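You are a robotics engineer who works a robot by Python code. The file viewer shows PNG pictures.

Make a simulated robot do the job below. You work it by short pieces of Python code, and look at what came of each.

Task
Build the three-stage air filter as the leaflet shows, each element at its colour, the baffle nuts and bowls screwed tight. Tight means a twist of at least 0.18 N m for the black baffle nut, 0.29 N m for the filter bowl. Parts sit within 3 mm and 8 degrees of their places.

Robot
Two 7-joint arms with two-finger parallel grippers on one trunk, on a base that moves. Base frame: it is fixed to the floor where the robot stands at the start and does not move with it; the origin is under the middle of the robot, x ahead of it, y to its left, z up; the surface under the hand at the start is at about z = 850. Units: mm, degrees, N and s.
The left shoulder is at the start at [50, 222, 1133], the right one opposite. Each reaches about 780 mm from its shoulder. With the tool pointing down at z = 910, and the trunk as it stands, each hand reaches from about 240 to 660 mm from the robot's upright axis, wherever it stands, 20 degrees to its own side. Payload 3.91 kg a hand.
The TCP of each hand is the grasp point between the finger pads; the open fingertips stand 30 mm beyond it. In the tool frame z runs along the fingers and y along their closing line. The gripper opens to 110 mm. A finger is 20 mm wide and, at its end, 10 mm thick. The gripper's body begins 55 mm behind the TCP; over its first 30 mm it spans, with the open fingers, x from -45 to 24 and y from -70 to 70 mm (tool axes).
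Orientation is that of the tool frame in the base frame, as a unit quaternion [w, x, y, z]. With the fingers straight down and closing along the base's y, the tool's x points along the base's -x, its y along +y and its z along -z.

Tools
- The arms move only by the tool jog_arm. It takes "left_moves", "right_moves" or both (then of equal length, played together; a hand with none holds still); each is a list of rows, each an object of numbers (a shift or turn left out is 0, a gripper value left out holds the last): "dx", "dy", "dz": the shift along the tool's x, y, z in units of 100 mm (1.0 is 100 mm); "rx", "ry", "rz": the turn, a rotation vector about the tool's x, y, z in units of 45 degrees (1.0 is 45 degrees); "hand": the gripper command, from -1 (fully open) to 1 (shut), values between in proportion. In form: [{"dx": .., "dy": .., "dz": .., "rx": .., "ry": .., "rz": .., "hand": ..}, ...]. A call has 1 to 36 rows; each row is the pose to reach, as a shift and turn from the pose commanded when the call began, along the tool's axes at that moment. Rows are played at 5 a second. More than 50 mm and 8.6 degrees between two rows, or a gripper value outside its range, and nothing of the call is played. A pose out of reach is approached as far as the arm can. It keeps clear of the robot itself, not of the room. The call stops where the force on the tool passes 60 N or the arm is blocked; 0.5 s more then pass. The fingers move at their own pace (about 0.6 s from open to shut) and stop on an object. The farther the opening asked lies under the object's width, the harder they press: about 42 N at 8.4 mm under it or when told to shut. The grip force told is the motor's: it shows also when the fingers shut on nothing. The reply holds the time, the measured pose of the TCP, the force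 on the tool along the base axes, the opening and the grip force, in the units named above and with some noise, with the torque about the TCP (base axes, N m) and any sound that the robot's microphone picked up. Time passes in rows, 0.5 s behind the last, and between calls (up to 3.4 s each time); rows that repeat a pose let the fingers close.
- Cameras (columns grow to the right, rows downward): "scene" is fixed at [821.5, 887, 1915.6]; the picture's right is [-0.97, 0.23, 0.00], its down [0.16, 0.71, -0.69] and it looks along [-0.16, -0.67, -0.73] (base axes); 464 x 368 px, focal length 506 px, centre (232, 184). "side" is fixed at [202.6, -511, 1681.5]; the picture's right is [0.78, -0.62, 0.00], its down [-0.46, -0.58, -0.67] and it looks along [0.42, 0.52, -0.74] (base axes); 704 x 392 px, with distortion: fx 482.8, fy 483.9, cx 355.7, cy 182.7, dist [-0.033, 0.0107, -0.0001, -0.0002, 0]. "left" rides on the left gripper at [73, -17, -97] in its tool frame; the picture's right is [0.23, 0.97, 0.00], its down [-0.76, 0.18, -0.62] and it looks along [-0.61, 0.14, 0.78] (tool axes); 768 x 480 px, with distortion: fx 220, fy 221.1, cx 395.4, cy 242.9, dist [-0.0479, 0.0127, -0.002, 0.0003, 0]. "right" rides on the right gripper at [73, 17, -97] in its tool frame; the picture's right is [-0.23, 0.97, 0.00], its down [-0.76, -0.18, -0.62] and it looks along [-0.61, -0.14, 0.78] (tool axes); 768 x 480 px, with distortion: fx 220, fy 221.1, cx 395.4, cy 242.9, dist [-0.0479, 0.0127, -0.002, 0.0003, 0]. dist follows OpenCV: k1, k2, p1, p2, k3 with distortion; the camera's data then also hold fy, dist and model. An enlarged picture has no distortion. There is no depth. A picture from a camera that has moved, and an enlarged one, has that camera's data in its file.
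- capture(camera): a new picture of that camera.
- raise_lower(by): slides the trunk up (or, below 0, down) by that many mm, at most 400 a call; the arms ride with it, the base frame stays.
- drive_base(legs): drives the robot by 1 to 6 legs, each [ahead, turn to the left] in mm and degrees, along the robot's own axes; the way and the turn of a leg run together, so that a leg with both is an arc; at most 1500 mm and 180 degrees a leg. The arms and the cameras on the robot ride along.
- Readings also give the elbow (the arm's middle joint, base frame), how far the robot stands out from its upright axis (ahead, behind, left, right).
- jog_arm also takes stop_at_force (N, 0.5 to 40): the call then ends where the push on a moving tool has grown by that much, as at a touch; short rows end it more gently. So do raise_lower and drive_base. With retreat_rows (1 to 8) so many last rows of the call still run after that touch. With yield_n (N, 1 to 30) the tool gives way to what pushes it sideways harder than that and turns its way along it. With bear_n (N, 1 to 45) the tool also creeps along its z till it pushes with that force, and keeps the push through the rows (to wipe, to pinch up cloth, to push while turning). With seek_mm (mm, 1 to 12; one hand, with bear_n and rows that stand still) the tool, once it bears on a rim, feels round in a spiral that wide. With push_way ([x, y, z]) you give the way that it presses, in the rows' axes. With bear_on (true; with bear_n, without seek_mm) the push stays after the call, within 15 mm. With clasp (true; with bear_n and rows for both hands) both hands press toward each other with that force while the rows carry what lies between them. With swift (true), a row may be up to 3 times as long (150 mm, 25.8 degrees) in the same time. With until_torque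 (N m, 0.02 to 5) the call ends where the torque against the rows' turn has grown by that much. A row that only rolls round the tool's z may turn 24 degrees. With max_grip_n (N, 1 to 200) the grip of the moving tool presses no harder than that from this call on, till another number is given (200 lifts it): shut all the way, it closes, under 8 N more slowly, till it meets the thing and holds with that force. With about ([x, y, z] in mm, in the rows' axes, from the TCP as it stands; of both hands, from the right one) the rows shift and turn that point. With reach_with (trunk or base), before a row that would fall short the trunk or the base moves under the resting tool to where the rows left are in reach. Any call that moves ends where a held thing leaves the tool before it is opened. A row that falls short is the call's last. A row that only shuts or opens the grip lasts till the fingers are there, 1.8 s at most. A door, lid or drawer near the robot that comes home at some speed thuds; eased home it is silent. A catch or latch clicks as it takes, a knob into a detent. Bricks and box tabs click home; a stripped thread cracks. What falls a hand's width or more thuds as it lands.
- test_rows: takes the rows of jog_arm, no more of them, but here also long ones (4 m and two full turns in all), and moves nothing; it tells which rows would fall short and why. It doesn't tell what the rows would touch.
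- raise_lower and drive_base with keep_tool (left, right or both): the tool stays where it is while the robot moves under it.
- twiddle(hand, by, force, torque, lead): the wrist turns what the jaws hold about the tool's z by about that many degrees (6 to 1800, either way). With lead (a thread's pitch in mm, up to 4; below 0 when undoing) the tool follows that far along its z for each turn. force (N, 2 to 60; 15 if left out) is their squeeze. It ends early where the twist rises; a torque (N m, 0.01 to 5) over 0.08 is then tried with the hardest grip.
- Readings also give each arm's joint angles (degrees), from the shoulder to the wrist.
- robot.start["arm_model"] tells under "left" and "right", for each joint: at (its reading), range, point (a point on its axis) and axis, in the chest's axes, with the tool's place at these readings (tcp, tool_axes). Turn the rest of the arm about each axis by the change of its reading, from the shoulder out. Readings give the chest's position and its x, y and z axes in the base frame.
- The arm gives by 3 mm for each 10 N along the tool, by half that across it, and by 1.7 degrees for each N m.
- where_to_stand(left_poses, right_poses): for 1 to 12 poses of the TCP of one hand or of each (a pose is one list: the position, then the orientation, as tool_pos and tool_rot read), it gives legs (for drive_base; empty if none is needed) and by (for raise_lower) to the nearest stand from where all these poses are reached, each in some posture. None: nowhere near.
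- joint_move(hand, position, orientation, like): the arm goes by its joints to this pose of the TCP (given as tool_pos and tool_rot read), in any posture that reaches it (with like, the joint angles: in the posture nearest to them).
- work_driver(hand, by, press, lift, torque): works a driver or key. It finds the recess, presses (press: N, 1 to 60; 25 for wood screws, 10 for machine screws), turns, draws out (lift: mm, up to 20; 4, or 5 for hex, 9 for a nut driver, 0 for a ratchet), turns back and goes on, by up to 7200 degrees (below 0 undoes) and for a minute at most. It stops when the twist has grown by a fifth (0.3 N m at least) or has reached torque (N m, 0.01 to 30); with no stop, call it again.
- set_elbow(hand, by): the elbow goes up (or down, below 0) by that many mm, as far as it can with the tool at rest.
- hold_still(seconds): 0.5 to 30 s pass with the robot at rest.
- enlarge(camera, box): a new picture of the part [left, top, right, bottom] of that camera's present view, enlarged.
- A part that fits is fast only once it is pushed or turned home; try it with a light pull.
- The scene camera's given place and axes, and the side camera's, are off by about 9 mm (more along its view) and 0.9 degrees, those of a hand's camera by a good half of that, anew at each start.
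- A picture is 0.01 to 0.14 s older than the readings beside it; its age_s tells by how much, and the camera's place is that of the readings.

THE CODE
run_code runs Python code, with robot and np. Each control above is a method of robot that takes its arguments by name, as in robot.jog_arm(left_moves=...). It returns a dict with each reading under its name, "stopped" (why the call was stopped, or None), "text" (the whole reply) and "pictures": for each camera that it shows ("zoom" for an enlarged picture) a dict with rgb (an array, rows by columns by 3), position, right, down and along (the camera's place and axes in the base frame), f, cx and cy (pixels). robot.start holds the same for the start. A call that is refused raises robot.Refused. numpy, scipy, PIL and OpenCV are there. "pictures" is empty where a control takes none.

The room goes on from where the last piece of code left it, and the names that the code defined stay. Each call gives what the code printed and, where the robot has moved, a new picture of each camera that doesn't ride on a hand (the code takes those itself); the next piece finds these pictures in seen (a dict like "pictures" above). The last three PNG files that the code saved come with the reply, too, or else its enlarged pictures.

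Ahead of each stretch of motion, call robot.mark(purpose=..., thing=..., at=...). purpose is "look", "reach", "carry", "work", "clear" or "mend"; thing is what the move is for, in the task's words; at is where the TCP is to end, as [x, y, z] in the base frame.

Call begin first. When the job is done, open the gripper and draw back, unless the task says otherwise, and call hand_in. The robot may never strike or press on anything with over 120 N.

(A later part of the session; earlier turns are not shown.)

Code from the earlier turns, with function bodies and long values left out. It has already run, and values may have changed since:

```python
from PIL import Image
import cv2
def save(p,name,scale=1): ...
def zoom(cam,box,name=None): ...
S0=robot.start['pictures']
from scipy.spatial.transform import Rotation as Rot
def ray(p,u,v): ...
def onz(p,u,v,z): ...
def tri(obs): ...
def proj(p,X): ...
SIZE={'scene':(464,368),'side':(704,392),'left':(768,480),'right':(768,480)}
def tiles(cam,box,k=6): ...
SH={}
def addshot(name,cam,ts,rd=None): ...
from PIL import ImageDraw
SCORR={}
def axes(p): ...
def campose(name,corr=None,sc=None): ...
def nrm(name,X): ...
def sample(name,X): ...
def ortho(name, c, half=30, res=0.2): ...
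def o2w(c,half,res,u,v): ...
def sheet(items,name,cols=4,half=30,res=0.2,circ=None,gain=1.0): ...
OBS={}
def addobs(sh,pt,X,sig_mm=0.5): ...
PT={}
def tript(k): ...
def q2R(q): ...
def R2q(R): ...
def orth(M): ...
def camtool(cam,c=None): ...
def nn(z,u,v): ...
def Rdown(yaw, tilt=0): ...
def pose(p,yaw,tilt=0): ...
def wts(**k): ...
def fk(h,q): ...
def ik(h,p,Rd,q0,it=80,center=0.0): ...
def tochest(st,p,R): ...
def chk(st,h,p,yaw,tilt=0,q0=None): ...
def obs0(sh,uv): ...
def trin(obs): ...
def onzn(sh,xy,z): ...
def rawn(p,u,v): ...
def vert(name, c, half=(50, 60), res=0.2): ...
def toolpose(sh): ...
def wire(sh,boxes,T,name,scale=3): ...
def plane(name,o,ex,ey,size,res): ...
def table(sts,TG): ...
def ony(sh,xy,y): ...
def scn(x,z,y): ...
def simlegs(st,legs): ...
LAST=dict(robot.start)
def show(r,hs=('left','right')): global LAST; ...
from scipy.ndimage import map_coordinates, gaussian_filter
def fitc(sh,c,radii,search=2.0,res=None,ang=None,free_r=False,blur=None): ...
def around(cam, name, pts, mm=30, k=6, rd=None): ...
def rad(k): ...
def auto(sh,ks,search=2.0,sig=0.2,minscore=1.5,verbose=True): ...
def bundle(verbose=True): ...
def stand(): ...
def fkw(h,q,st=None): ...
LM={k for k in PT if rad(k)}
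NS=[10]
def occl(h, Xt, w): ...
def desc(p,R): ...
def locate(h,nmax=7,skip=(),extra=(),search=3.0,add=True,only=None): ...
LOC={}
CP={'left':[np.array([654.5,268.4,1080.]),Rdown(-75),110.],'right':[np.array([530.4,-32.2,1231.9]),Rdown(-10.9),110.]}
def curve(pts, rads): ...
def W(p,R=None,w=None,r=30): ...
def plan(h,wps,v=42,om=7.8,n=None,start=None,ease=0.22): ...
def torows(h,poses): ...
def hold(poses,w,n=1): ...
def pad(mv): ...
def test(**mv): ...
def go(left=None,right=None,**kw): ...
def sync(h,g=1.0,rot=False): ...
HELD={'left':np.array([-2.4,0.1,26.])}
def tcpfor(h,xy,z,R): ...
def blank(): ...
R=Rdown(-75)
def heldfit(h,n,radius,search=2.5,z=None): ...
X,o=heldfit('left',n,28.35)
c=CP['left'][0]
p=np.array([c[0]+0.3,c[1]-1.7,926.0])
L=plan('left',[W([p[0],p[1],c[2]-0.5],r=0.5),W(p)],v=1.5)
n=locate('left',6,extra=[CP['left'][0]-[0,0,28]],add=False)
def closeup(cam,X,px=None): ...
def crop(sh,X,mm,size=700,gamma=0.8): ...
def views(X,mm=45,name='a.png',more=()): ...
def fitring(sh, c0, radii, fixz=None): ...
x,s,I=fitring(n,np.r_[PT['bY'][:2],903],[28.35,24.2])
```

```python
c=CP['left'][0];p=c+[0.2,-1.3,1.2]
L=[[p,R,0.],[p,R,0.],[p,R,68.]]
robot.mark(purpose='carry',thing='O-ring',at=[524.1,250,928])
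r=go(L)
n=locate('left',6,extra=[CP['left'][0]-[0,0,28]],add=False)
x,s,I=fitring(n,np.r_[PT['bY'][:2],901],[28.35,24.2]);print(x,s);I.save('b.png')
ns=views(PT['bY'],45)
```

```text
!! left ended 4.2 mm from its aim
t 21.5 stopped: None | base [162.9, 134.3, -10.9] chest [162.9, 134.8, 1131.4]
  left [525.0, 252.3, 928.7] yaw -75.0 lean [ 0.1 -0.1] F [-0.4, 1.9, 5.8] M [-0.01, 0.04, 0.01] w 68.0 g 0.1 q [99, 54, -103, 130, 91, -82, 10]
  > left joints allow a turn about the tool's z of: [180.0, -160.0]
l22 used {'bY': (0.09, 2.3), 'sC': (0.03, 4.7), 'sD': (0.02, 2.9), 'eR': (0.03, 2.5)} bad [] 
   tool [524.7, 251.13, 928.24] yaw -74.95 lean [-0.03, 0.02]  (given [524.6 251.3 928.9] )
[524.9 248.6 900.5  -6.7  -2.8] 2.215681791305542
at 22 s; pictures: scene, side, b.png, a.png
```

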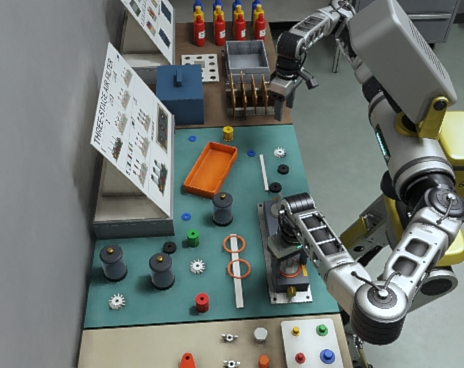

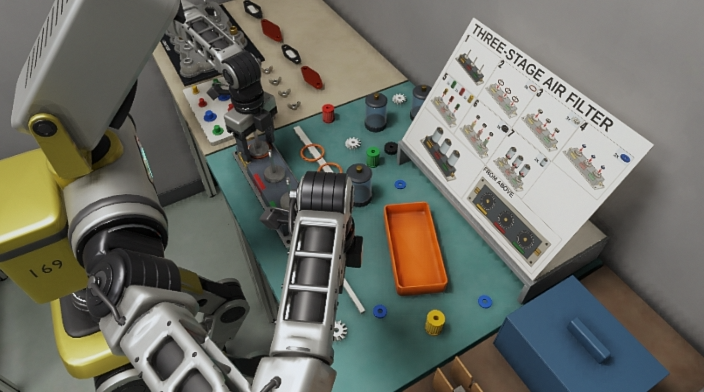

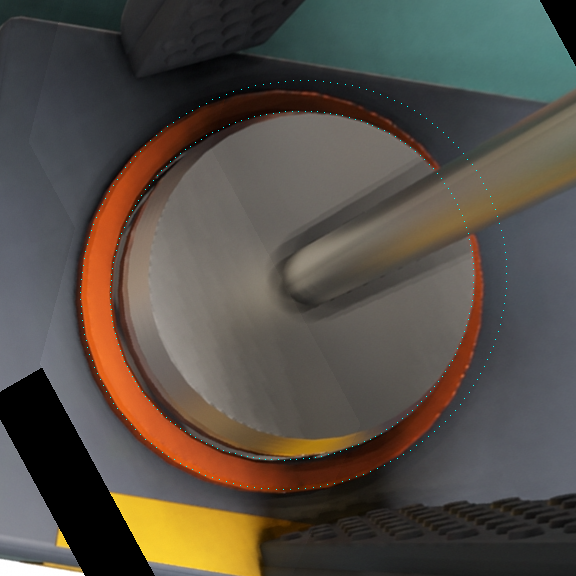

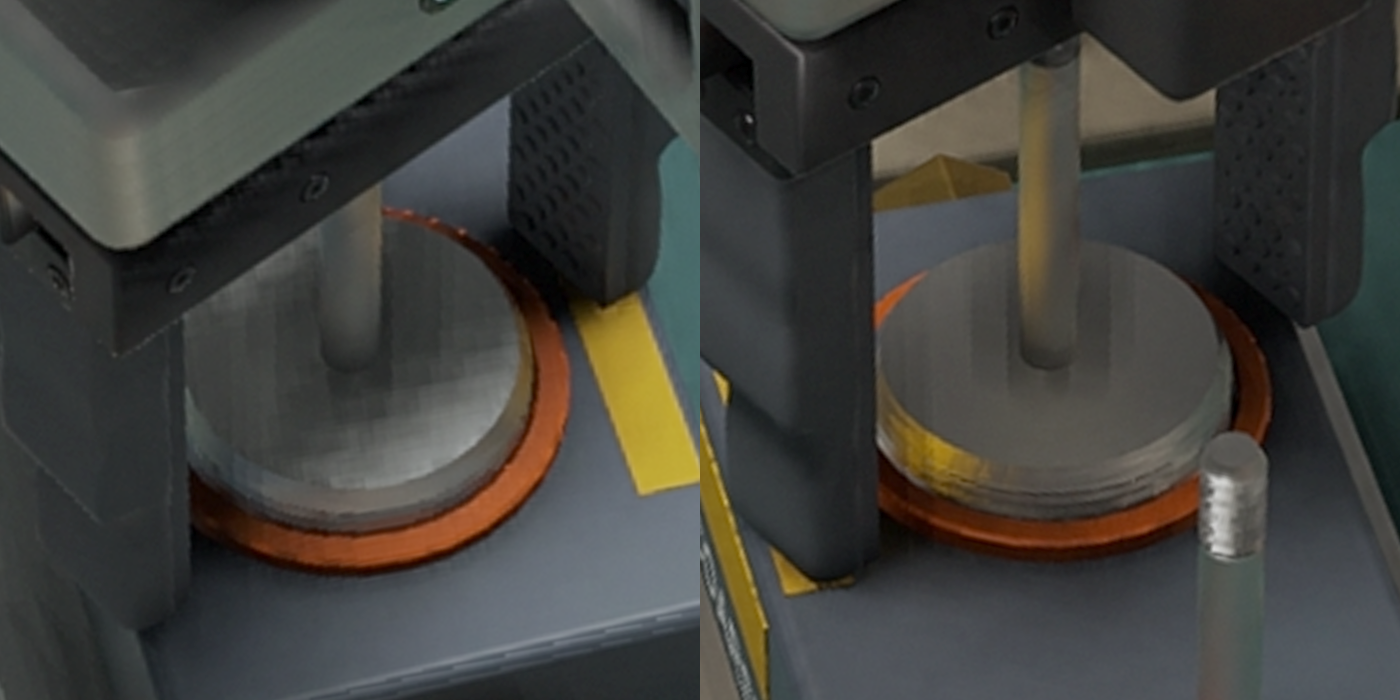

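```python
for z in(898,899,900):
    print(z,[(fitc(k,np.r_[PT['bY'][:2],z],[28.35],2.0,ang=a)[0]-PT['bY'])[:2].round(2).tolist() for k,a in((ns[0],np.arange(90,270,3)),(ns[1],np.arange(-60,60,3)),(n,np.arange(80,280,3)))])
def go(left=None,right=None,**kw):
    mv=pad({h:v for h,v in(('left',left),('right',right)) if v});start={h:CP[h][0].copy() for h in mv}
    r=robot.jog_arm(**{h+'_moves':torows(h,v) for h,v in mv.items()},**kw)
    for h,v in mv.items():
        m=np.array(r[h+'_tool_pos']);CP[h]=[v[-1][0].copy(),v[-1][1].copy(),v[-1][2]];err=np.linalg.norm(m-CP[h][0])
        if r['stopped']:
            P=np.array([start[h]]+[a[0] for a in v]);T=np.linspace(0,len(P)-1,20*len(P));D=np.array([np.interp(T,np.arange(len(P)),P[:,k]) for k in range(3)]).T
            i=np.argmin(np.linalg.norm(D-m,axis=1));j=int(np.clip(round(T[i])-1,0,len(v)-1));CP[h]=[D[i],v[j][1].copy(),v[j][2]]
        if err>4: print('!! %s ended %.1f mm from its aim'%(h,err))
    show(r,list(mv));return r
CP['left']=[p.copy(),R,68.]
xy=PT['rB'][:2];c=CP['left'][0]
L=plan('left',[W([c[0],c[1],1022],r=25),W([*xy,1022],r=70),W([*xy,885.6])],v=40)
test(left=L)
robot.mark(purpose='reach',thing='O-ring',at=[*map(float,xy),885.6])
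r=go(L)
n=locate('left',6);save(SH[n]['raw'],'a.png',1.2)
ns=views(PT['bY'],45,'b.png')
```

```text
898 [[-0.31, -0.69], [0.65, 0.99], [0.21, -0.25]]
899 [[-0.02, -0.08], [0.22, 0.05], [0.09, 0.03]]
900 [[0.27, 0.51], [-0.19, -0.89], [-0.2, 0.29]]
test: every row is in reach
t 24.1 stopped: None | base [162.9, 134.3, -10.9] chest [164.3, 134.4, 1132.1]
  left [635.8, 199.6, 884.4] yaw -75.0 lean [0.1 0.1] F [0.7, 0.3, 0.2] M [-0.02, -0.04, -0.04] w 68.1 g 0.3 q [92, 38, -103, 99, 90, -78, -3]
  > left joints allow a turn about the tool's z of: [160.0, -170.0]
l25 used {'rB': (0.03, 2.6), 'bR': (0.01, 2.7), 'eR': (0.02, 2.4)} bad [] 
   tool [636.39, 198.59, 884.52] yaw -74.96 lean [-0.04, 0.04]  (given [636.4 198.  885.5] )
at 24 s; pictures: scene, side, a.png, b.png
```

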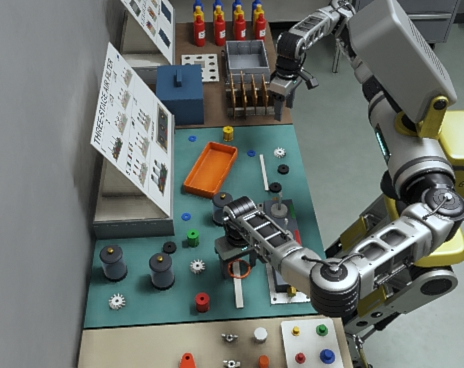

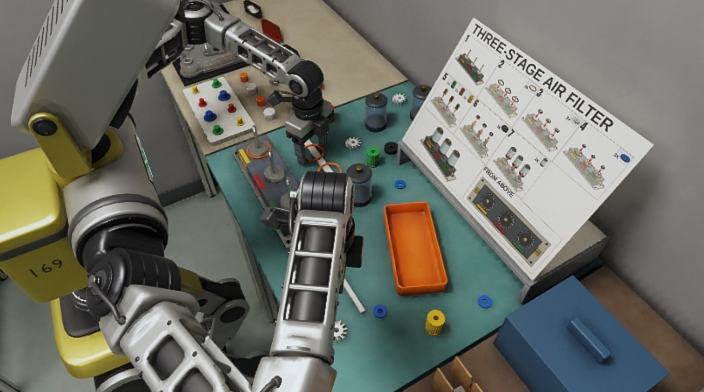

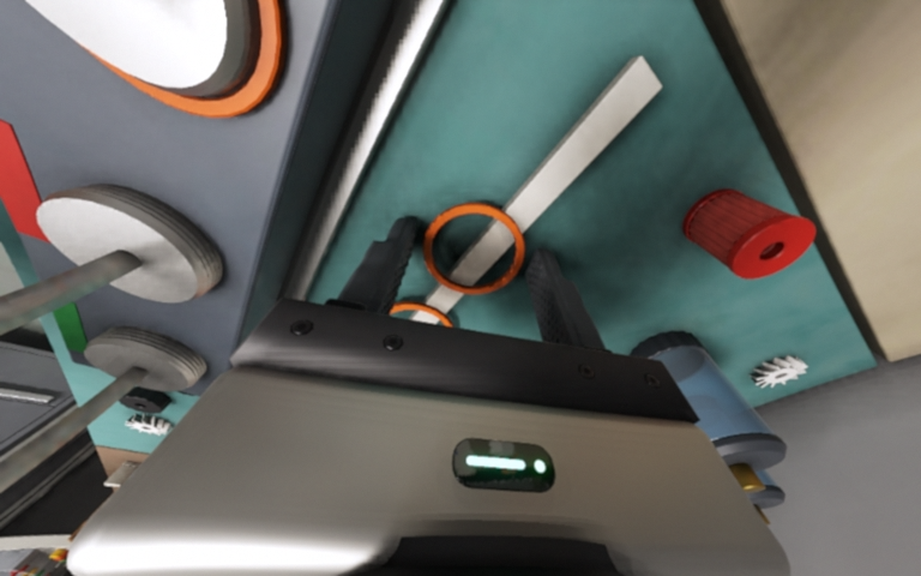

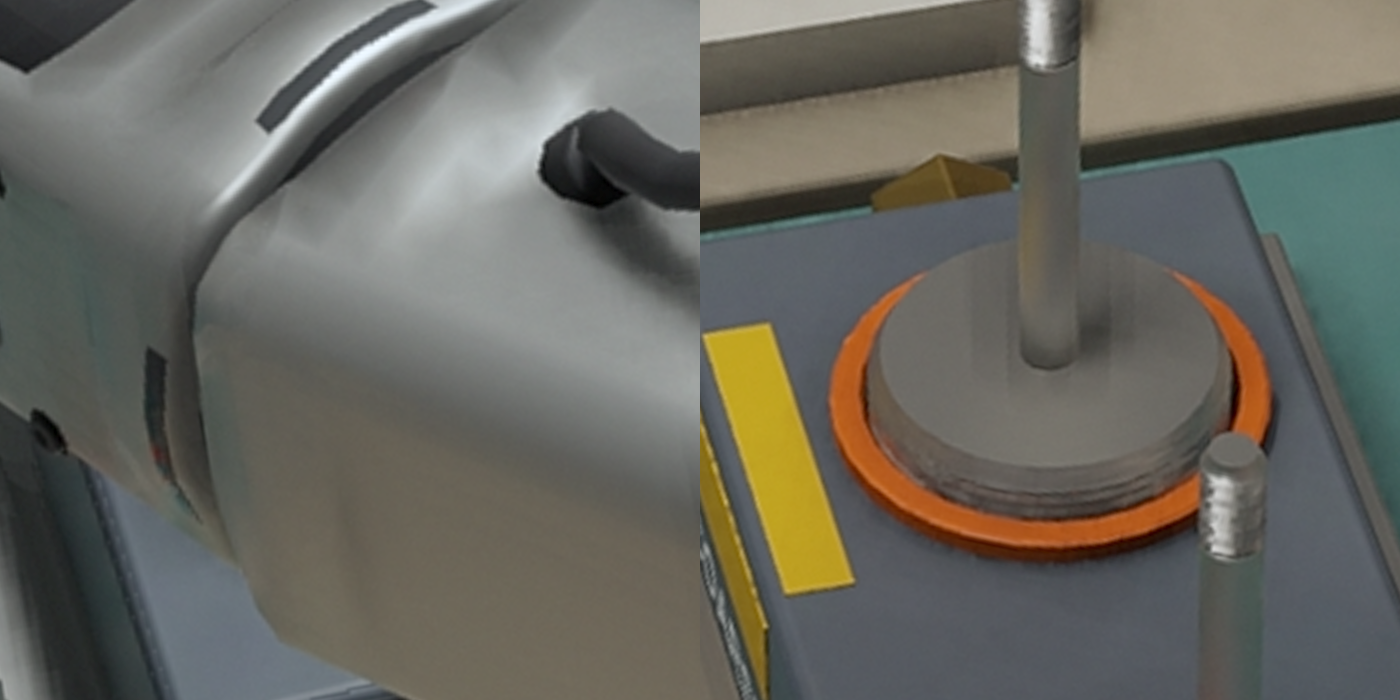

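```python
sync('left',0.5);LM.discard('rB')
L=[[np.r_[xy,885.9],R,62.]];L+=hold(L,0.)
robot.mark(purpose='reach',thing='O-ring',at=[*map(float,xy),885.9])
r=go(L,max_grip_n=25)
assert 54<r['left_grip_width']<58
n=locate('left',6,extra=[PT['rB']],add=False)
X,s=fitc(n,PT['rB'],28.35,2.5);HELD['left']=(X-LOC['left'][0])@LOC['left'][1];print(X,s,HELD['left'])
sync('left',0.5)
p=tcpfor('left',PT['bR'],941,R);c=CP['left'][0]
L=plan('left',[W([c[0],c[1],1026],r=70),W([p[0],p[1],1026],r=38),W(p)],v=38)
robot.mark(purpose='carry',thing='O-ring',at=[float(p[0]),float(p[1]),930])
r=go(L)
n=locate('left',6,extra=[CP['left'][0]-[0,0,28]])
X,o=heldfit('left',n,28.35);print('off',(X-PT['bR'])[:2])
sheet([(n,X,'ring',[28.35]),(n,PT['bR'],'boss',[21.75])],'b.png',cols=2,half=45,res=0.14)
```

```text
t 25.1 stopped: None | base [162.9, 134.3, -10.9] chest [164.3, 134.4, 1132.1]
  left [636.2, 197.8, 886.3] yaw -75.1 lean [0.1 0.1] F [-0.7, -0.1, 0.0] M [0.01, -0.03, -0.02] w 56.1 g 22.1 q [92, 38, -103, 99, 90, -78, -3]
  > left joints allow a turn about the tool's z of: [160.0, -170.0]
l28 used {'bR': (0.01, 2.8), 'eR': (0.02, 2.4)} bad [] 
   tool [636.3, 198.67, 886.42] yaw -74.96 lean [-0.03, 0.07]  (given [636.1 197.1 886.9] )
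[636.7 197.8 859.2] 2.460342914020067 [-1.   0.2 27.2]
t 27.8 stopped: None | base [162.9, 134.3, -10.9] chest [163.7, 134.4, 1128.2]
  left [510.2, 162.3, 939.6] yaw -75.0 lean [0.1 0.1] F [0.3, 0.7, 1.2] M [-0.03, -0.02, 0.02] w 56.1 g 22.5 q [101, 35, -102, 123, 95, -81, 23]
  > left joints allow a turn about the tool's z of: [190.0, -150.0]
l29 used {'tY': (0.04, 2.5), 'bY': (0.11, 2.7), 'bR': (0.11, 2.7), 'sD': (0.03, 1.5), 'eR': (0.07, 2.4), 'v2': (0.21, 1.5)} bad [] 
   tool [509.87, 162.06, 940.43] yaw -74.96 lean [-0.01, 0.06]  (given [509.9 161.7 939.9] )
held at [510.34, 161.33, 913.19] score 2.2 in tool [-0.86, 0.26, 27.24]
off [0.  1.2]
at 28 s; pictures: scene, side, b.png
```

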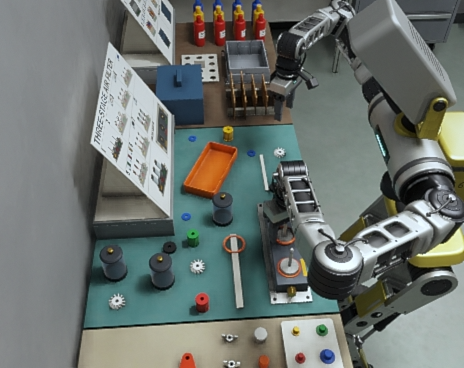

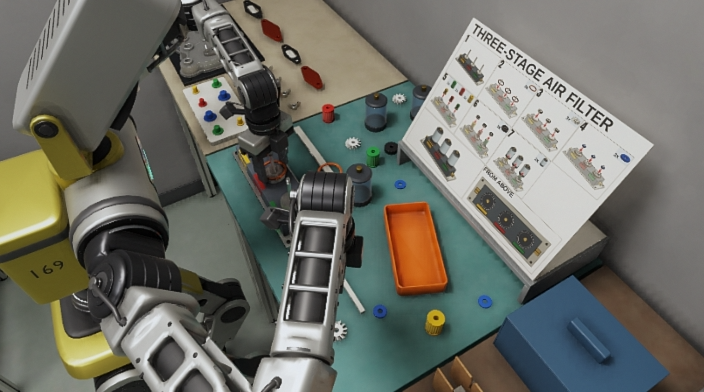

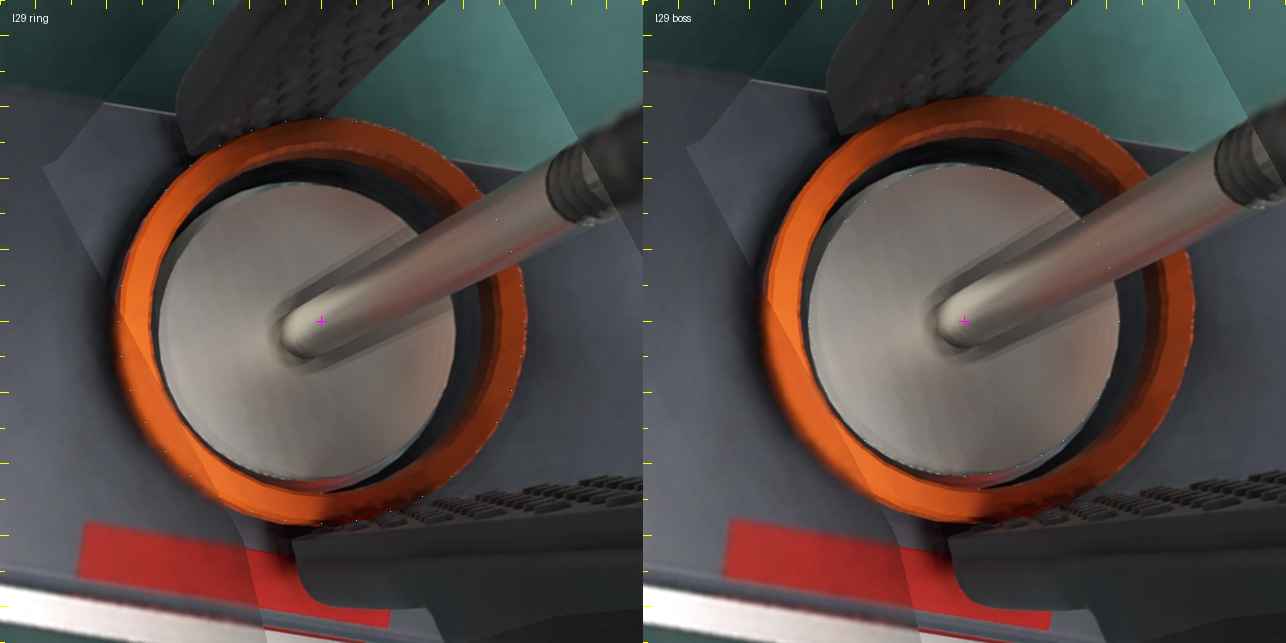

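```python
HELD['left']=o;sync('left',1.0)
p=tcpfor('left',PT['bR'],929.3,R)
L=plan('left',[W([p[0],p[1],939.5],r=0.7),W(p)],v=3.5)
robot.mark(purpose='carry',thing='O-ring',at=p.tolist())
r=go(L,stop_at_force=5)
n=locate('left',6,extra=[CP['left'][0]-[0,0,28]],add=False)
x,s,I=fitring(n,np.r_[PT['bR'][:2],902],[28.35,24.2]);print(x,s);I.save('b.png')
```

```text
t 29.2 stopped: None | base [162.9, 134.3, -10.9] chest [163.7, 134.4, 1128.3]
  left [509.1, 160.9, 929.1] yaw -75.0 lean [0.1 0.1] F [0.2, 0.0, 0.0] M [0.03, 0.0, -0.01] w 56.1 g 22.6 q [100, 34, -102, 123, 93, -80, 24]
  > left joints allow a turn about the tool's z of: [190.0, -150.0]
l30 used {'tY': (0.01, 2.6), 'bY': (0.03, 2.7), 'bR': (0.04, 2.8), 'eR': (0.01, 2.5)} bad [] 
   tool [509.62, 161.22, 929.59] yaw -74.96 lean [-0.04, 0.06]  (given [509.4 160.4 930. ] )
[510.  160.5 902.7  -0.9  -0.5] 2.378746271133423
at 29 s; pictures: scene, side, b.png
```

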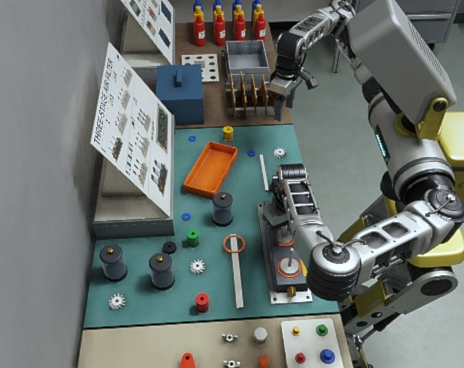

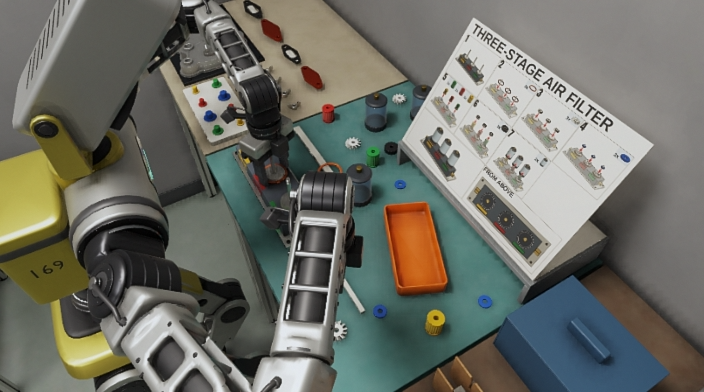

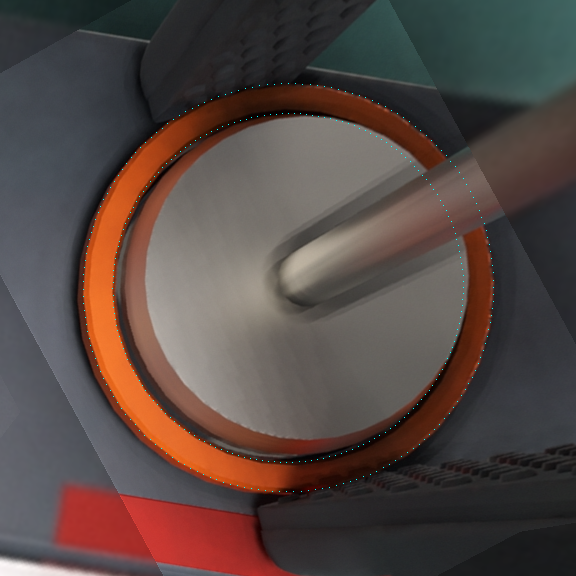

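```python
xy=PT['rC'][:2];c=CP['left'][0].copy()
L=[[c,R,68.]]+plan('left',[W([c[0],c[1],1022],r=25),W([*xy,1022],r=70),W([*xy,886.3])],v=40,start=[c,R,68.])
test(left=L)
robot.mark(purpose='reach',thing='O-ring',at=[*map(float,xy),886.3])
r=go(L)
n=locate('left',6);save(SH[n]['raw'],'a.png',1.2)
ns=views(PT['bR'],45,'b.png')
```

```text
test: every row is in reach
t 32.2 stopped: None | base [162.9, 134.3, -10.9] chest [163.7, 134.4, 1128.7]
  left [630.6, 120.2, 885.5] yaw -75.0 lean [0.1 0.1] F [0.4, 0.6, 0.3] M [-0.02, 0.01, -0.01] w 67.9 g 0.1 q [93, 24, -104, 90, 92, -77, 2]
  > left joints allow a turn about the tool's z of: [170.0, -170.0]
l31 used {'rC': (0.02, 2.7), 'bG': (0.04, 2.5), 'v2': (0.04, 2.3), 'n2': (0.03, 1.5)} bad [] 
   tool [631.05, 121.34, 885.3] yaw -74.93 lean [-0.11, 0.14]  (given [630.6 121.7 886.3] )
at 32 s; pictures: scene, side, a.png, b.png
```

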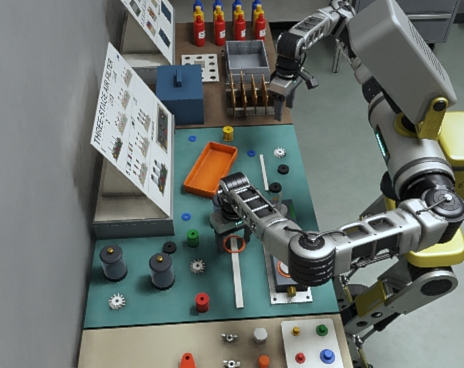

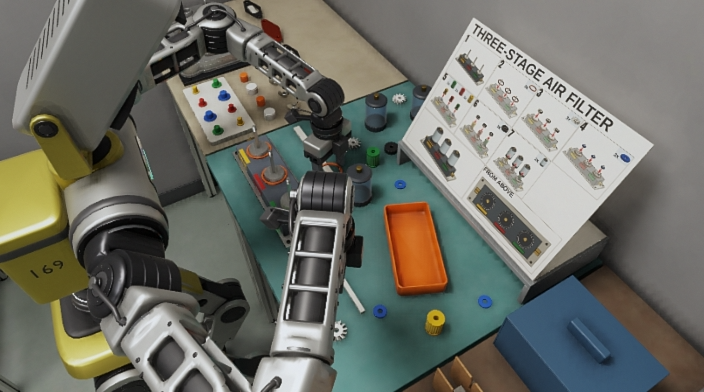

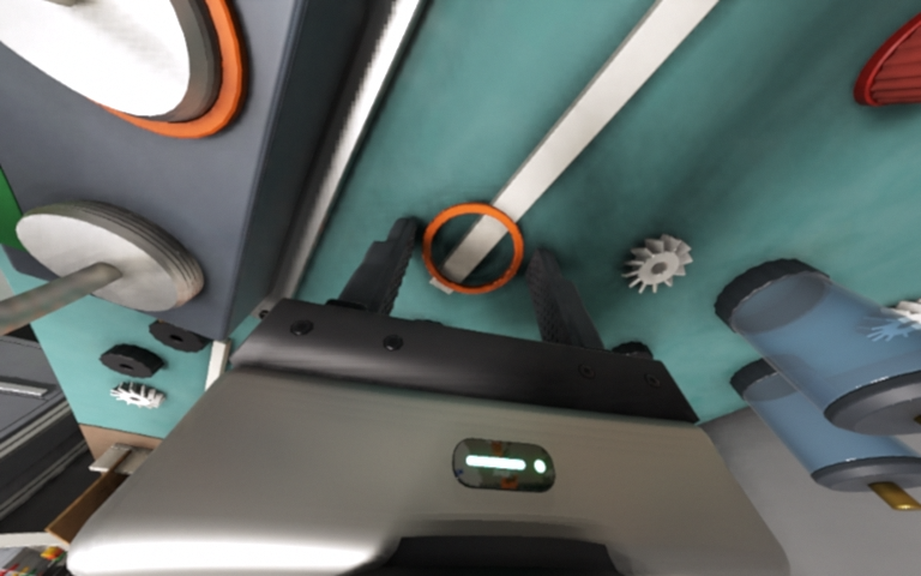

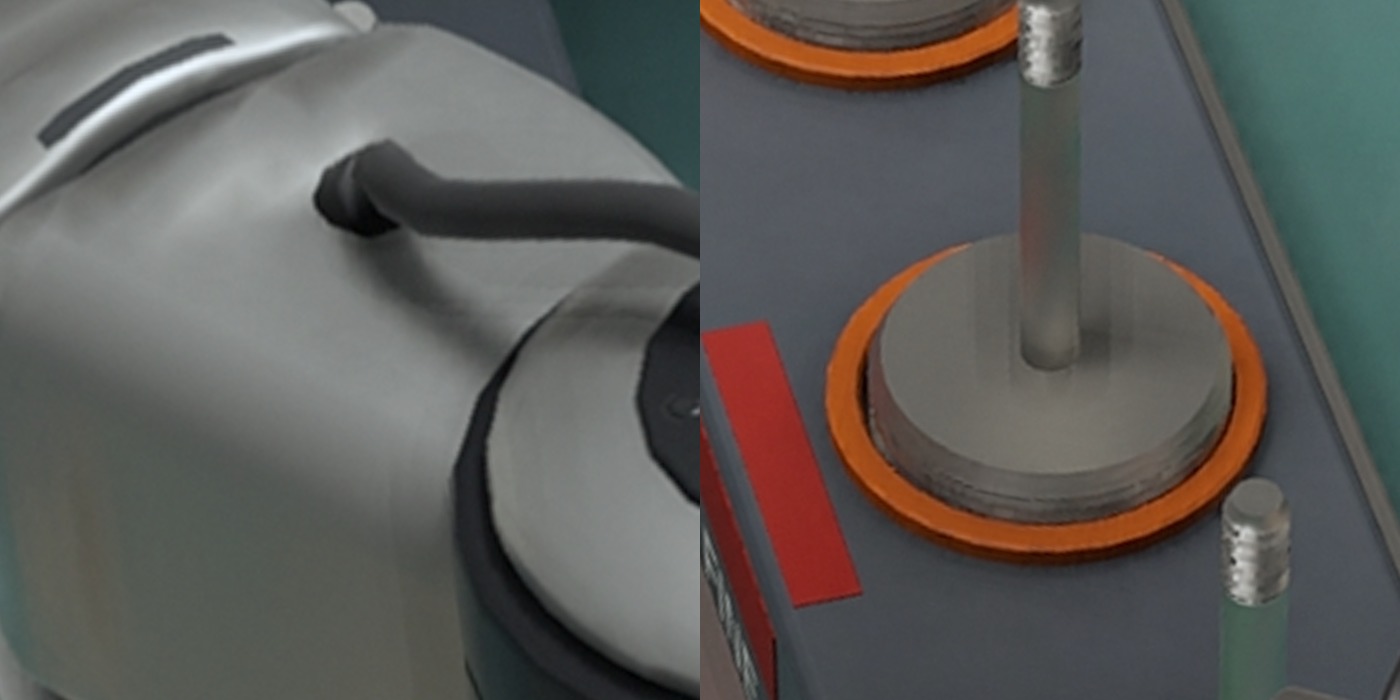

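```python
sync('left',0.5);LM.discard('rC')
L=[[np.r_[xy,886.0],R,62.]];L+=hold(L,0.)
robot.mark(purpose='reach',thing='O-ring',at=[*map(float,xy),886.0])
r=go(L,max_grip_n=25)
assert 54<r['left_grip_width']<58
n=locate('left',6,extra=[PT['rC']],add=False)
X,s=fitc(n,PT['rC'],28.35,2.5);HELD['left']=(X-LOC['left'][0])@LOC['left'][1];print(X,s,HELD['left'])
sync('left',0.6)
p=tcpfor('left',PT['bG'],941,R);c=CP['left'][0]
L=plan('left',[W([c[0],c[1],1026],r=70),W([p[0],p[1],1026],r=38),W(p)],v=38)
robot.mark(purpose='carry',thing='O-ring',at=[float(p[0]),float(p[1]),930])
r=go(L)
n=locate('left',6,extra=[CP['left'][0]-[0,0,28]])
X,o=heldfit('left',n,28.35);print('off',(X-PT['bG'])[:2])
sheet([(n,X,'ring',[28.35]),(n,PT['bG'],'boss',[21.75])],'b.png',cols=2,half=45,res=0.14)
```

```text
t 33.2 stopped: None | base [162.9, 134.3, -10.9] chest [163.7, 134.4, 1128.7]
  left [628.4, 119.6, 886.4] yaw -75.0 lean [0.1 0.1] F [-0.1, -0.4, 0.3] M [0.01, -0.01, -0.01] w 55.9 g 23.3 q [93, 24, -104, 91, 92, -78, 2]
  > left joints allow a turn about the tool's z of: [170.0, -170.0]
l34 used {'bG': (0.06, 2.5), 'v2': (0.05, 2.3), 'n2': (0.06, 1.5)} bad [] 
   tool [629.93, 120.1, 885.99] yaw -74.96 lean [-0.12, 0.18]  (given [630.6 118.2 886.7] )
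[630.  120.2 859.2] 2.5701783777573235 [ 0.   0.2 26.7]
t 36.1 stopped: None | base [162.9, 134.3, -10.9] chest [163.4, 135.0, 1129.9]
  left [498.0, 71.4, 943.0] yaw -75.0 lean [0.1 0.1] F [0.1, 0.8, 0.3] M [-0.02, 0.0, 0.01] w 55.9 g 23.2 q [101, 16, -100, 111, 97, -79, 29]
  > left joints allow a turn about the tool's z of: [200.0, -180.0]
l35 used {'tR': (0.03, 2.4), 'bR': (0.12, 2.6), 'bG': (0.08, 2.0), 'eG': (0.33, 1.4), 'v2': (0.42, 1.5)} bad [] 
   tool [497.47, 70.93, 941.73] yaw -74.96 lean [-0.01, 0.13]  (given [496.8  71.5 942.1] )
held at [497.46, 71.26, 914.98] score 2.2 in tool [0.27, 0.06, 26.75]
off [ 1.5 -0. ]
at 36 s; pictures: scene, side, b.png
```

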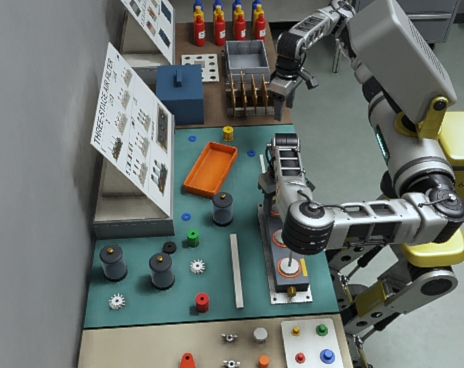

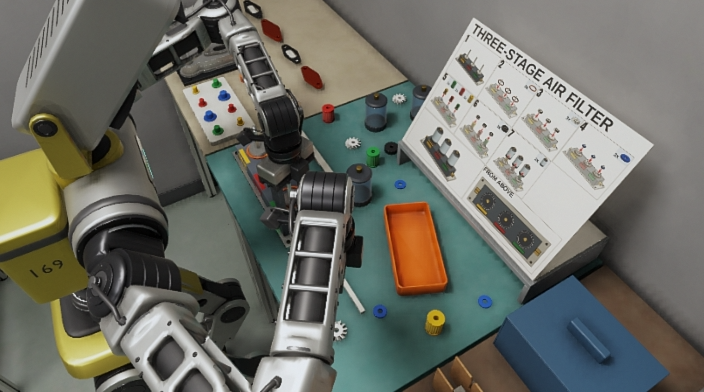

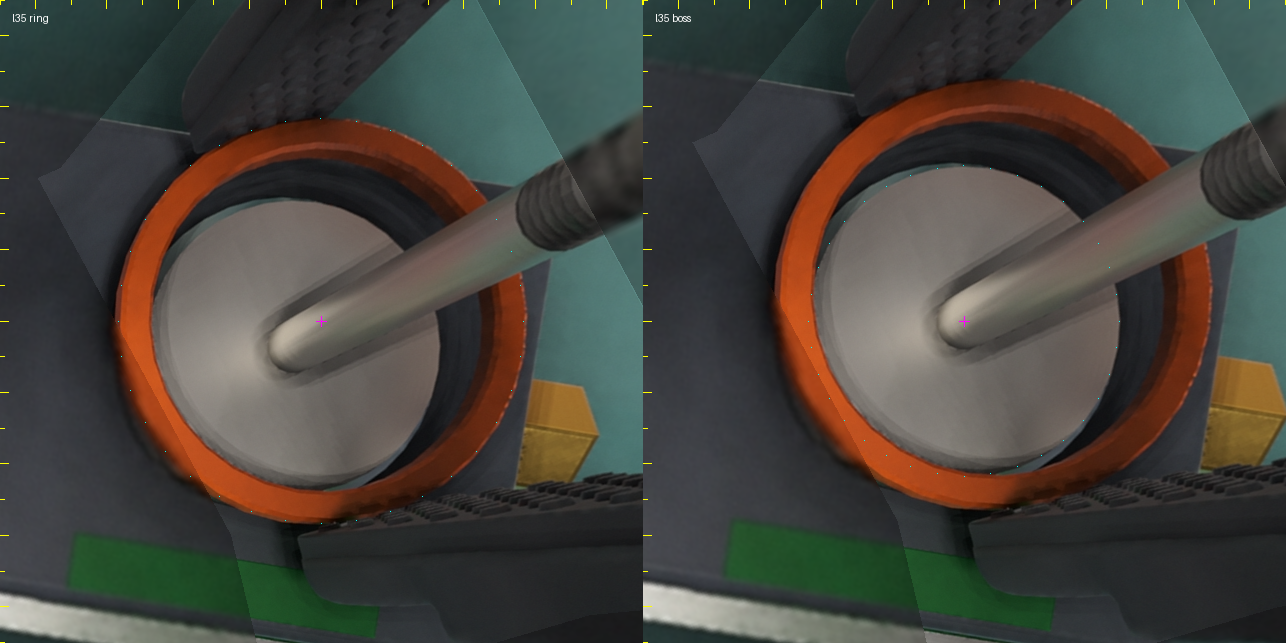

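```python
HELD['left']=o;sync('left',0.85)
p=tcpfor('left',PT['bG'],929.2,R)
L=plan('left',[W([p[0],p[1],940],r=0.7),W(p)],v=3.5)
robot.mark(purpose='carry',thing='O-ring',at=p.tolist())
r=go(L,stop_at_force=5)
n=locate('left',6,extra=[CP['left'][0]-[0,0,28]],add=False)
x,s,I=fitring(n,np.r_[PT['bG'][:2],902],[28.35,24.2]);print(x,s);I.save('b.png')
for k in [k for k in OBS if k in(('l35','eG'),('l35','v2'),('l29','v2'),('l29','sD'),('l31','n2'))]: OBS.pop(k)
bundle(2)
print({k:(np.degrees(v[:3]).round(2).tolist(),v[3:].round(1).tolist()) for k,v in SCORR.items() if any(a==k for a,_ in OBS)})
```

```text
t 37.3 stopped: None | base [163.0, 134.3, -10.9] chest [163.6, 135.1, 1129.9]
  left [495.1, 71.2, 928.5] yaw -75.0 lean [0.2 0.1] F [1.0, 0.2, 0.2] M [0.02, -0.04, 0.0] w 55.9 g 23.3 q [100, 16, -102, 111, 96, -78, 30]
  > left joints allow a turn about the tool's z of: [200.0, -140.0]
l36 used {'tR': (0.01, 2.4), 'bR': (0.04, 2.9), 'bG': (0.05, 2.6)} bad [] 
   tool [495.1, 70.86, 929.26] yaw -74.98 lean [0.06, 0.09]  (given [495.7  70.1 930.7] )
[495.4  71.  902.8   0.1   0.7] 2.1809916496276855
scene [0.46, 0.51, 0.0] [-4.66, 5.54, -11.85] sd [0.03, 0.06, 0.06] [1.3 0.8 1. ]
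side [-0.42, 0.04, 0.74] [0.77, 5.91, -0.91] sd [0.06, 0.07, 0.06] [1.4 1.1 1. ]
left [-0.15, 0.1, -0.27] [-0.17, 3.06, -4.86] sd [0.06, 0.07, 0.07] [0.3 0.3 0.4]
right [0.44, 0.1, 0.85] [2.8, -0.17, 13.15] sd [0.08, 0.08, 0.08] [0.3 0.3 0.4]
{'b1': [639.0, 23.1, 945.8], 'b2': [825.5, 184.1, 945.8], 'b3': [937.0, 133.5, 945.8], 'bG': [495.7, 71.2, 907.2], 'bR': [510.1, 160.0, 907.2], 'bY': [524.6, 248.8, 907.1], 'eG': [731.8, 85.1, 887.5], 'eR': [745.4, 278.3, 887.5], 'eY': [547.8, -301.1, 887.5], 'lG': [459.8, 76.8, 896.6], 'lR': [474.3, 165.5, 896.6], 'lY': [488.9, 254.1, 896.6], 'n1': [418.9, -120.9, 860.2], 'n2': [464.0, -53.7, 860.2], 'n3': [795.7, 90.6, 860.2], 'rA': [654.3, 268.2, 859.5], 'rB': [636.3, 197.8, 859.5], 'rC': [630.3, 120.2, 859.6], 'sA': [446.5, 18.4, 858.8], 'sB': [525.5, 5.6, 858.8], 'sC': [494.5, 314.4, 858.8], 'sD': [573.7, 301.6, 858.8], 'tG': [495.7, 71.2, 972.6], 'tR': [510.1, 160.0, 972.6], 'tY': [524.6, 248.8, 972.6], 'v1': [406.5, -195.6, 856.6], 'v2': [735.5, 164.1, 856.6], 'v3': [941.3, 218.8, 856.6], 'w1': [493.1, -215.4, 851.4], 'w2': [659.2, -326.1, 851.4], 'w3': [735.3, -7.5, 851.4]}
{'sc0': {'n1': 0.66, 'n2': 0.64, 'n3': 0.51, 'eG': 0.51, 'lR': 0.43}, 'r0': {'lG': 0.31}, 'l0': {'lY': 0.53}}
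{'l0': ([-0.05, -0.05, 0.05], [0.7, 0.6, -0.2]), 'r0': ([-0.02, 0.05, 0.05], [-0.5, -0.2, 0.2]), 'l1': ([0.05, 0.06, 0.02], [-0.1, -0.9, -0.5]), 'r1': ([0.03, -0.06, 0.04], [-0.5, 0.7, -0.2]), 'l11': ([0.02, 0.07, -0.03], [0.0, -0.9, 0.4]), 'l12': ([-0.01, -0.09, 0.05], [0.1, -0.4, 0.7]), 'r13': ([-0.01, -0.04, -0.06], [0.2, 0.4, -0.8]), 'l14': ([-0.02, 0.01, 0.05], [0.9, -0.0, -0.1]), 'l17': ([-0.01, 0.01, -0.06], [0.1, 0.0, -0.1]), 'l25': ([0.04, -0.01, -0.04], [-0.0, -0.6, 0.1]), 'l29': ([0.04, 0.07, -0.01], [-0.3, 0.4, -1.1]), 'l31': ([0.0, 0.03, -0.04], [-0.2, 0.1, 0.7]), 'l35': ([-0.02, -0.02, 0.04], [0.1, 0.6, 0.4])}
at 37 s; pictures: scene, side, b.png
```

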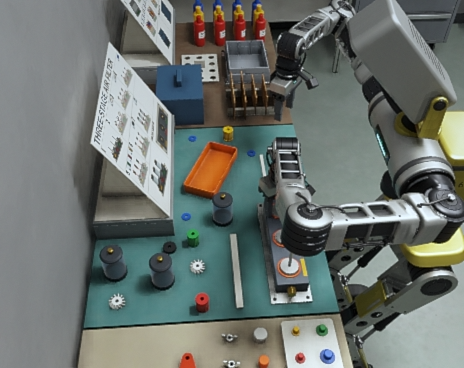

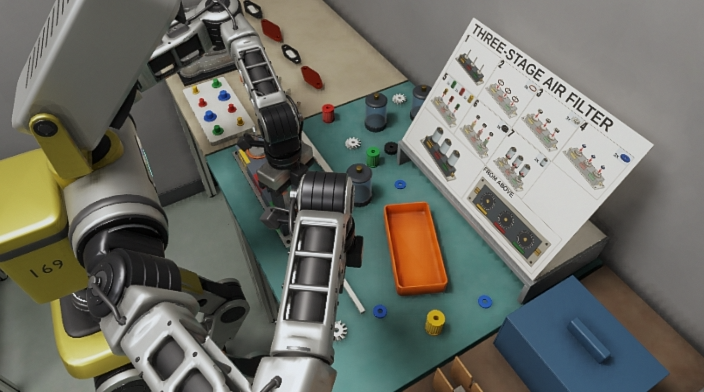

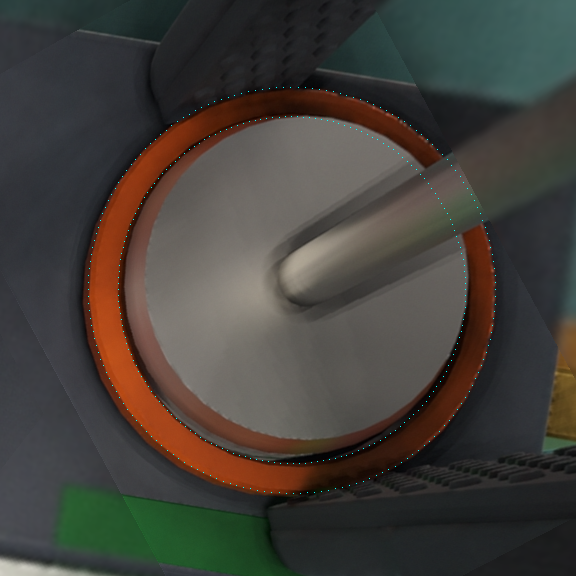

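```python
ZT=848.5
TA=np.arctan2(*(PT['bY']-PT['bG'])[[0,1]]);U=np.array([np.cos(TA),-np.sin(TA),0]);Wv=np.array([np.sin(TA),np.cos(TA),0]);print(np.degrees(TA))
CYL={}
def bowlcyl(k,xy,z0): CYL[k]=[(xy,28,z0,z0+15),(xy,26.5,z0,z0+87),(xy,6,z0,z0+97.5)]
for k in('b1','b2','b3'): bowlcyl(k,PT[k][:2],ZT)
for k,r_ in(('eR',15.5),('eG',15.5),('eY',15.5),('n1',17.7),('n2',17.7),('n3',17.7),('v1',19.4),('v2',19.4),('v3',19.4),('w1',13),('w2',13),('w3',13)): CYL[k]=[(PT[k][:2],r_,ZT,PT[k][2])]
for c_ in 'GRY': CYL['st'+c_]=[(PT['b'+c_][:2],4,890,972.6),(PT['b'+c_][:2],23.2,890,907.2)]
def obox(c,ax,half): return (np.array(c,float),np.array(ax,float).T,np.array(half,float))
Z=np.array([0,0,1.]);AX=[U,Wv,Z]
def uwbox(u0,u1,w0,w1,z0,z1): return obox(U*(u0+u1)/2+Wv*(w0+w1)/2+Z*(z0+z1)/2,AX,[(u1-u0)/2,(w1-w0)/2,(z1-z0)/2])
um,wm=PT['bR']@U,PT['bR']@Wv
lb=np.array([783.8,43.9,923]);lt=np.array([931.5,21.4,1183]);sl=(lt-lb);sl-=Wv*(sl@Wv);Ls=np.linalg.norm(sl);sl/=Ls;nl=np.cross(Wv,sl)
BOX={'manifold':uwbox(um-42,um+42,wm-140,wm+140,ZT,896.6),
 'leaflet':obox(lb+sl*Ls/2-Wv*212+nl*2*np.sign(nl@U),[sl,Wv,nl],[Ls/2,213,2]),
 'standtop':uwbox(757,970,-258,173,900,922),'wallL':uwbox(757,970,162,173,ZT,922),'wallR':uwbox(757,970,-258,-246,ZT,922),
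 'bluebox':uwbox(660,820,-490,-285,ZT,960),'dividers':uwbox(400,590,-560,-298,ZT,945),'beige':uwbox(370,1000,440,1000,ZT,890)}
ta,tb,tc=np.array([722,-102,0.]),np.array([615,-262,0]),np.array([543.5,-213.5,0]);e1=(tb-ta)/np.linalg.norm(tb-ta);e2=np.cross(Z,e1)
BOX['tray']=obox((ta+tc)/2+Z*866,[e1,e2,Z],[99,47,18])
ra,rb=np.array([491,-50,0.]),np.array([467,-197,0]);e1=(rb-ra)/np.linalg.norm(rb-ra)
BOX['rail2']=obox((ra+rb)/2+Z*852,[e1,np.cross(Z,e1),Z],[75,4.5,4])
def bpts(lo,hi,s=6):
    g=[np.linspace(a,b,max(2,int(np.ceil((b-a)/s))+1)) for a,b in zip(lo,hi)];P=np.stack(np.meshgrid(*g,indexing='ij'),-1).reshape(-1,3)
    return P[((P==np.array(lo))|(P==np.array(hi))).any(1)]
def cpts(r,z0,z1): return np.array([[r*np.cos(a),r*np.sin(a),z] for a in np.arange(32)*np.pi/16 for z in np.arange(z0,z1+1,8)])
HP={h:np.vstack([bpts((-45,-16,-98),(-22,16,-55)),bpts((-24,-51,-100),(24,51,-50)),bpts((-10,-30,-50),(10,30,-44)),cpts(40,-135,-100),cpts(50,-240,-140),bpts((64,s*1 if s>0 else -34,-125),(98,34 if s>0 else -1,-90))]) for h,s in(('left',-1),('right',1))}
FP=np.vstack([bpts((-10,0,5),(10,10.5,30),4),bpts((-11.5,0,-56),(11.5,16,5))])
def clear(h,poses,skip=(),held=None,show_n=4):
    best={}
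    prev=CP[h];seq=[]
    for ps in poses:
        for s in(0.33,0.67,1): seq.append((prev[0]+(ps[0]-prev[0])*s,ps[1],prev[2]+(ps[2]-prev[2])*s))
        prev=ps
    for p,R_,w in seq:
        w=max(w,held[0]*2 if held else 0)
        P=[HP[h],FP+[0,w/2,0],FP*[1,-1,1]-[0,w/2,0]]
        if held: P.append(cpts(held[0],held[1],held[2]));P.append(cpts(held[0],held[2],held[2]))
        P=p+np.vstack(P)@R_.T
        for k,cs in CYL.items():
            if k in skip: continue
            for xy,r_,z0,z1 in cs:
                a=np.linalg.norm(P[:,:2]-xy,axis=1)-r_;b=np.maximum(z0-P[:,2],P[:,2]-z1)
                d=(np.hypot(np.maximum(a,0),np.maximum(b,0))+np.minimum(np.maximum(a,b),0)).min();best[k]=min(best.get(k,1e9),d)
        for k,(c,A,hf) in BOX.items():
            if k in skip: continue
            q=np.abs((P-c)@A)-hf;d=(np.linalg.norm(np.maximum(q,0),axis=1)+np.minimum(q.max(1),0)).min();best[k]=min(best.get(k,1e9),d)
    out=sorted(best.items(),key=lambda a:a[1])[:show_n];print('clear',h,[(k,round(float(d),1)) for k,d in out]);return out[0][1]
CP['left'][0]+= [-0.3,-0.1,0.3];CP['right'][0]+=[-0.3,0,0.3]
c=CP['left'][0].copy();xy=PT['v2'][:2];RL=Rdown(-35)
L=[[c,R,68.]]+plan('left',[W([c[0],c[1],1022],r=25),W([*xy,1022],RL,r=70),W([*xy,900],w=52,r=0),W([*xy,880.6])],v=40,start=[c,R,68.])
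Rr=plan('right',[W([*PT['v1'][:2],900],w=52,r=0),W([*PT['v1'][:2],880.6])],n=len(L)-3)
print(len(L));clear('left',L);clear('right',Rr);test(left=L,right=Rr)
```

```text
9.238200309537113
17
clear left [('stG', -7.7), ('manifold', 2.9), ('v2', 6.7), ('b2', 15.4)]
clear right [('v1', 6.7), ('n1', 24.6), ('rail2', 26.0), ('w1', 53.1)]
test: every row is in reach
at 37 s; pictures: scene, side
```

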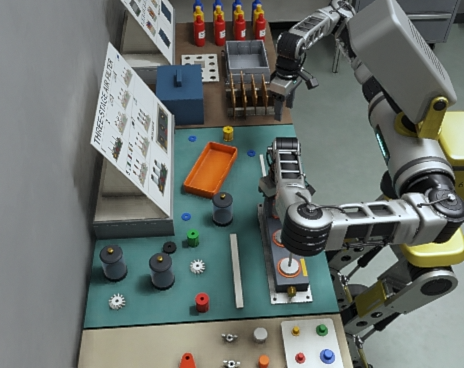

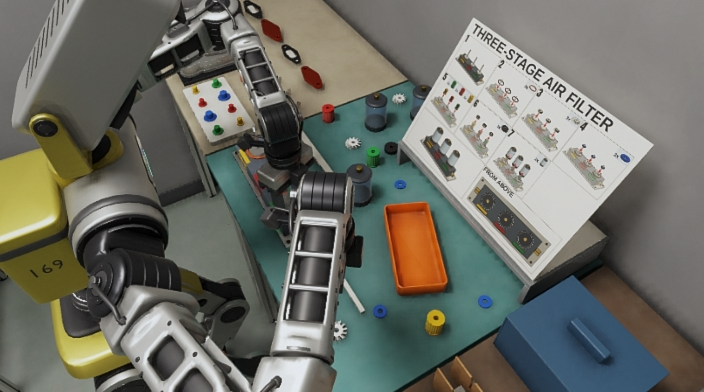

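```python
_clear=clear
def clear(h,poses,**k):
    w=CP[h][2];CP[h][2]=max(w,LAST[h+'_grip_width'])
    try: return _clear(h,poses,**k)
    finally: CP[h][2]=w
clear('left',L)
robot.mark(purpose='reach',thing='swirl vane',at=[*map(float,xy),880.6])
r=go(L,Rr)
n=locate('left',6);n2=locate('right',6)
S=Image.new('RGB',(1536,480));S.paste(Image.fromarray(SH[n]['raw']['rgb']),(0,0));S.paste(Image.fromarray(SH[n2]['raw']['rgb']),(768,0));S.save('a.png')
ns=views(PT['bG'],45,'b.png')
```

```text
clear left [('stG', 0.9), ('manifold', 2.9), ('v2', 6.7), ('b2', 15.4)]
t 41.3 stopped: None | base [162.9, 134.3, -10.9] chest [162.4, 134.4, 1131.5]
  left [733.3, 163.5, 881.1] yaw -34.9 lean [0. 0.] F [-0.1, 0.2, 0.3] M [-0.04, 0.02, 0.01] w 52.5 g 0.1 q [91, 22, -104, 65, 97, -78, 19]
  right [407.1, -195.5, 880.0] yaw -45.0 lean [0.3 0.1] F [-0.6, -0.8, 0.2] M [0.01, 0.0, -0.01] w 52.5 g 0.2 q [108, 75, -125, 134, -99, 74, -86]
  > left joints allow a turn about the tool's z of: [190.0, -150.0]
  > right joints allow a turn about the tool's z of: [260.0, -80.0]
l37 used {'v2': (0.02, 2.6), 'eR': (0.02, 2.6)} bad [] 
   tool [732.22, 162.9, 881.87] yaw -34.95 lean [0.05, -0.04]  (given [732.  163.3 882.6] )
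r38 used {'n1': (0.02, 1.9)} bad [] 
   tool [406.91, -194.17, 879.94] yaw -45.06 lean [0.25, -0.09]  (given [ 406.6 -193.4  879.8] )
at 41 s; pictures: scene, side, a.png, b.png
```

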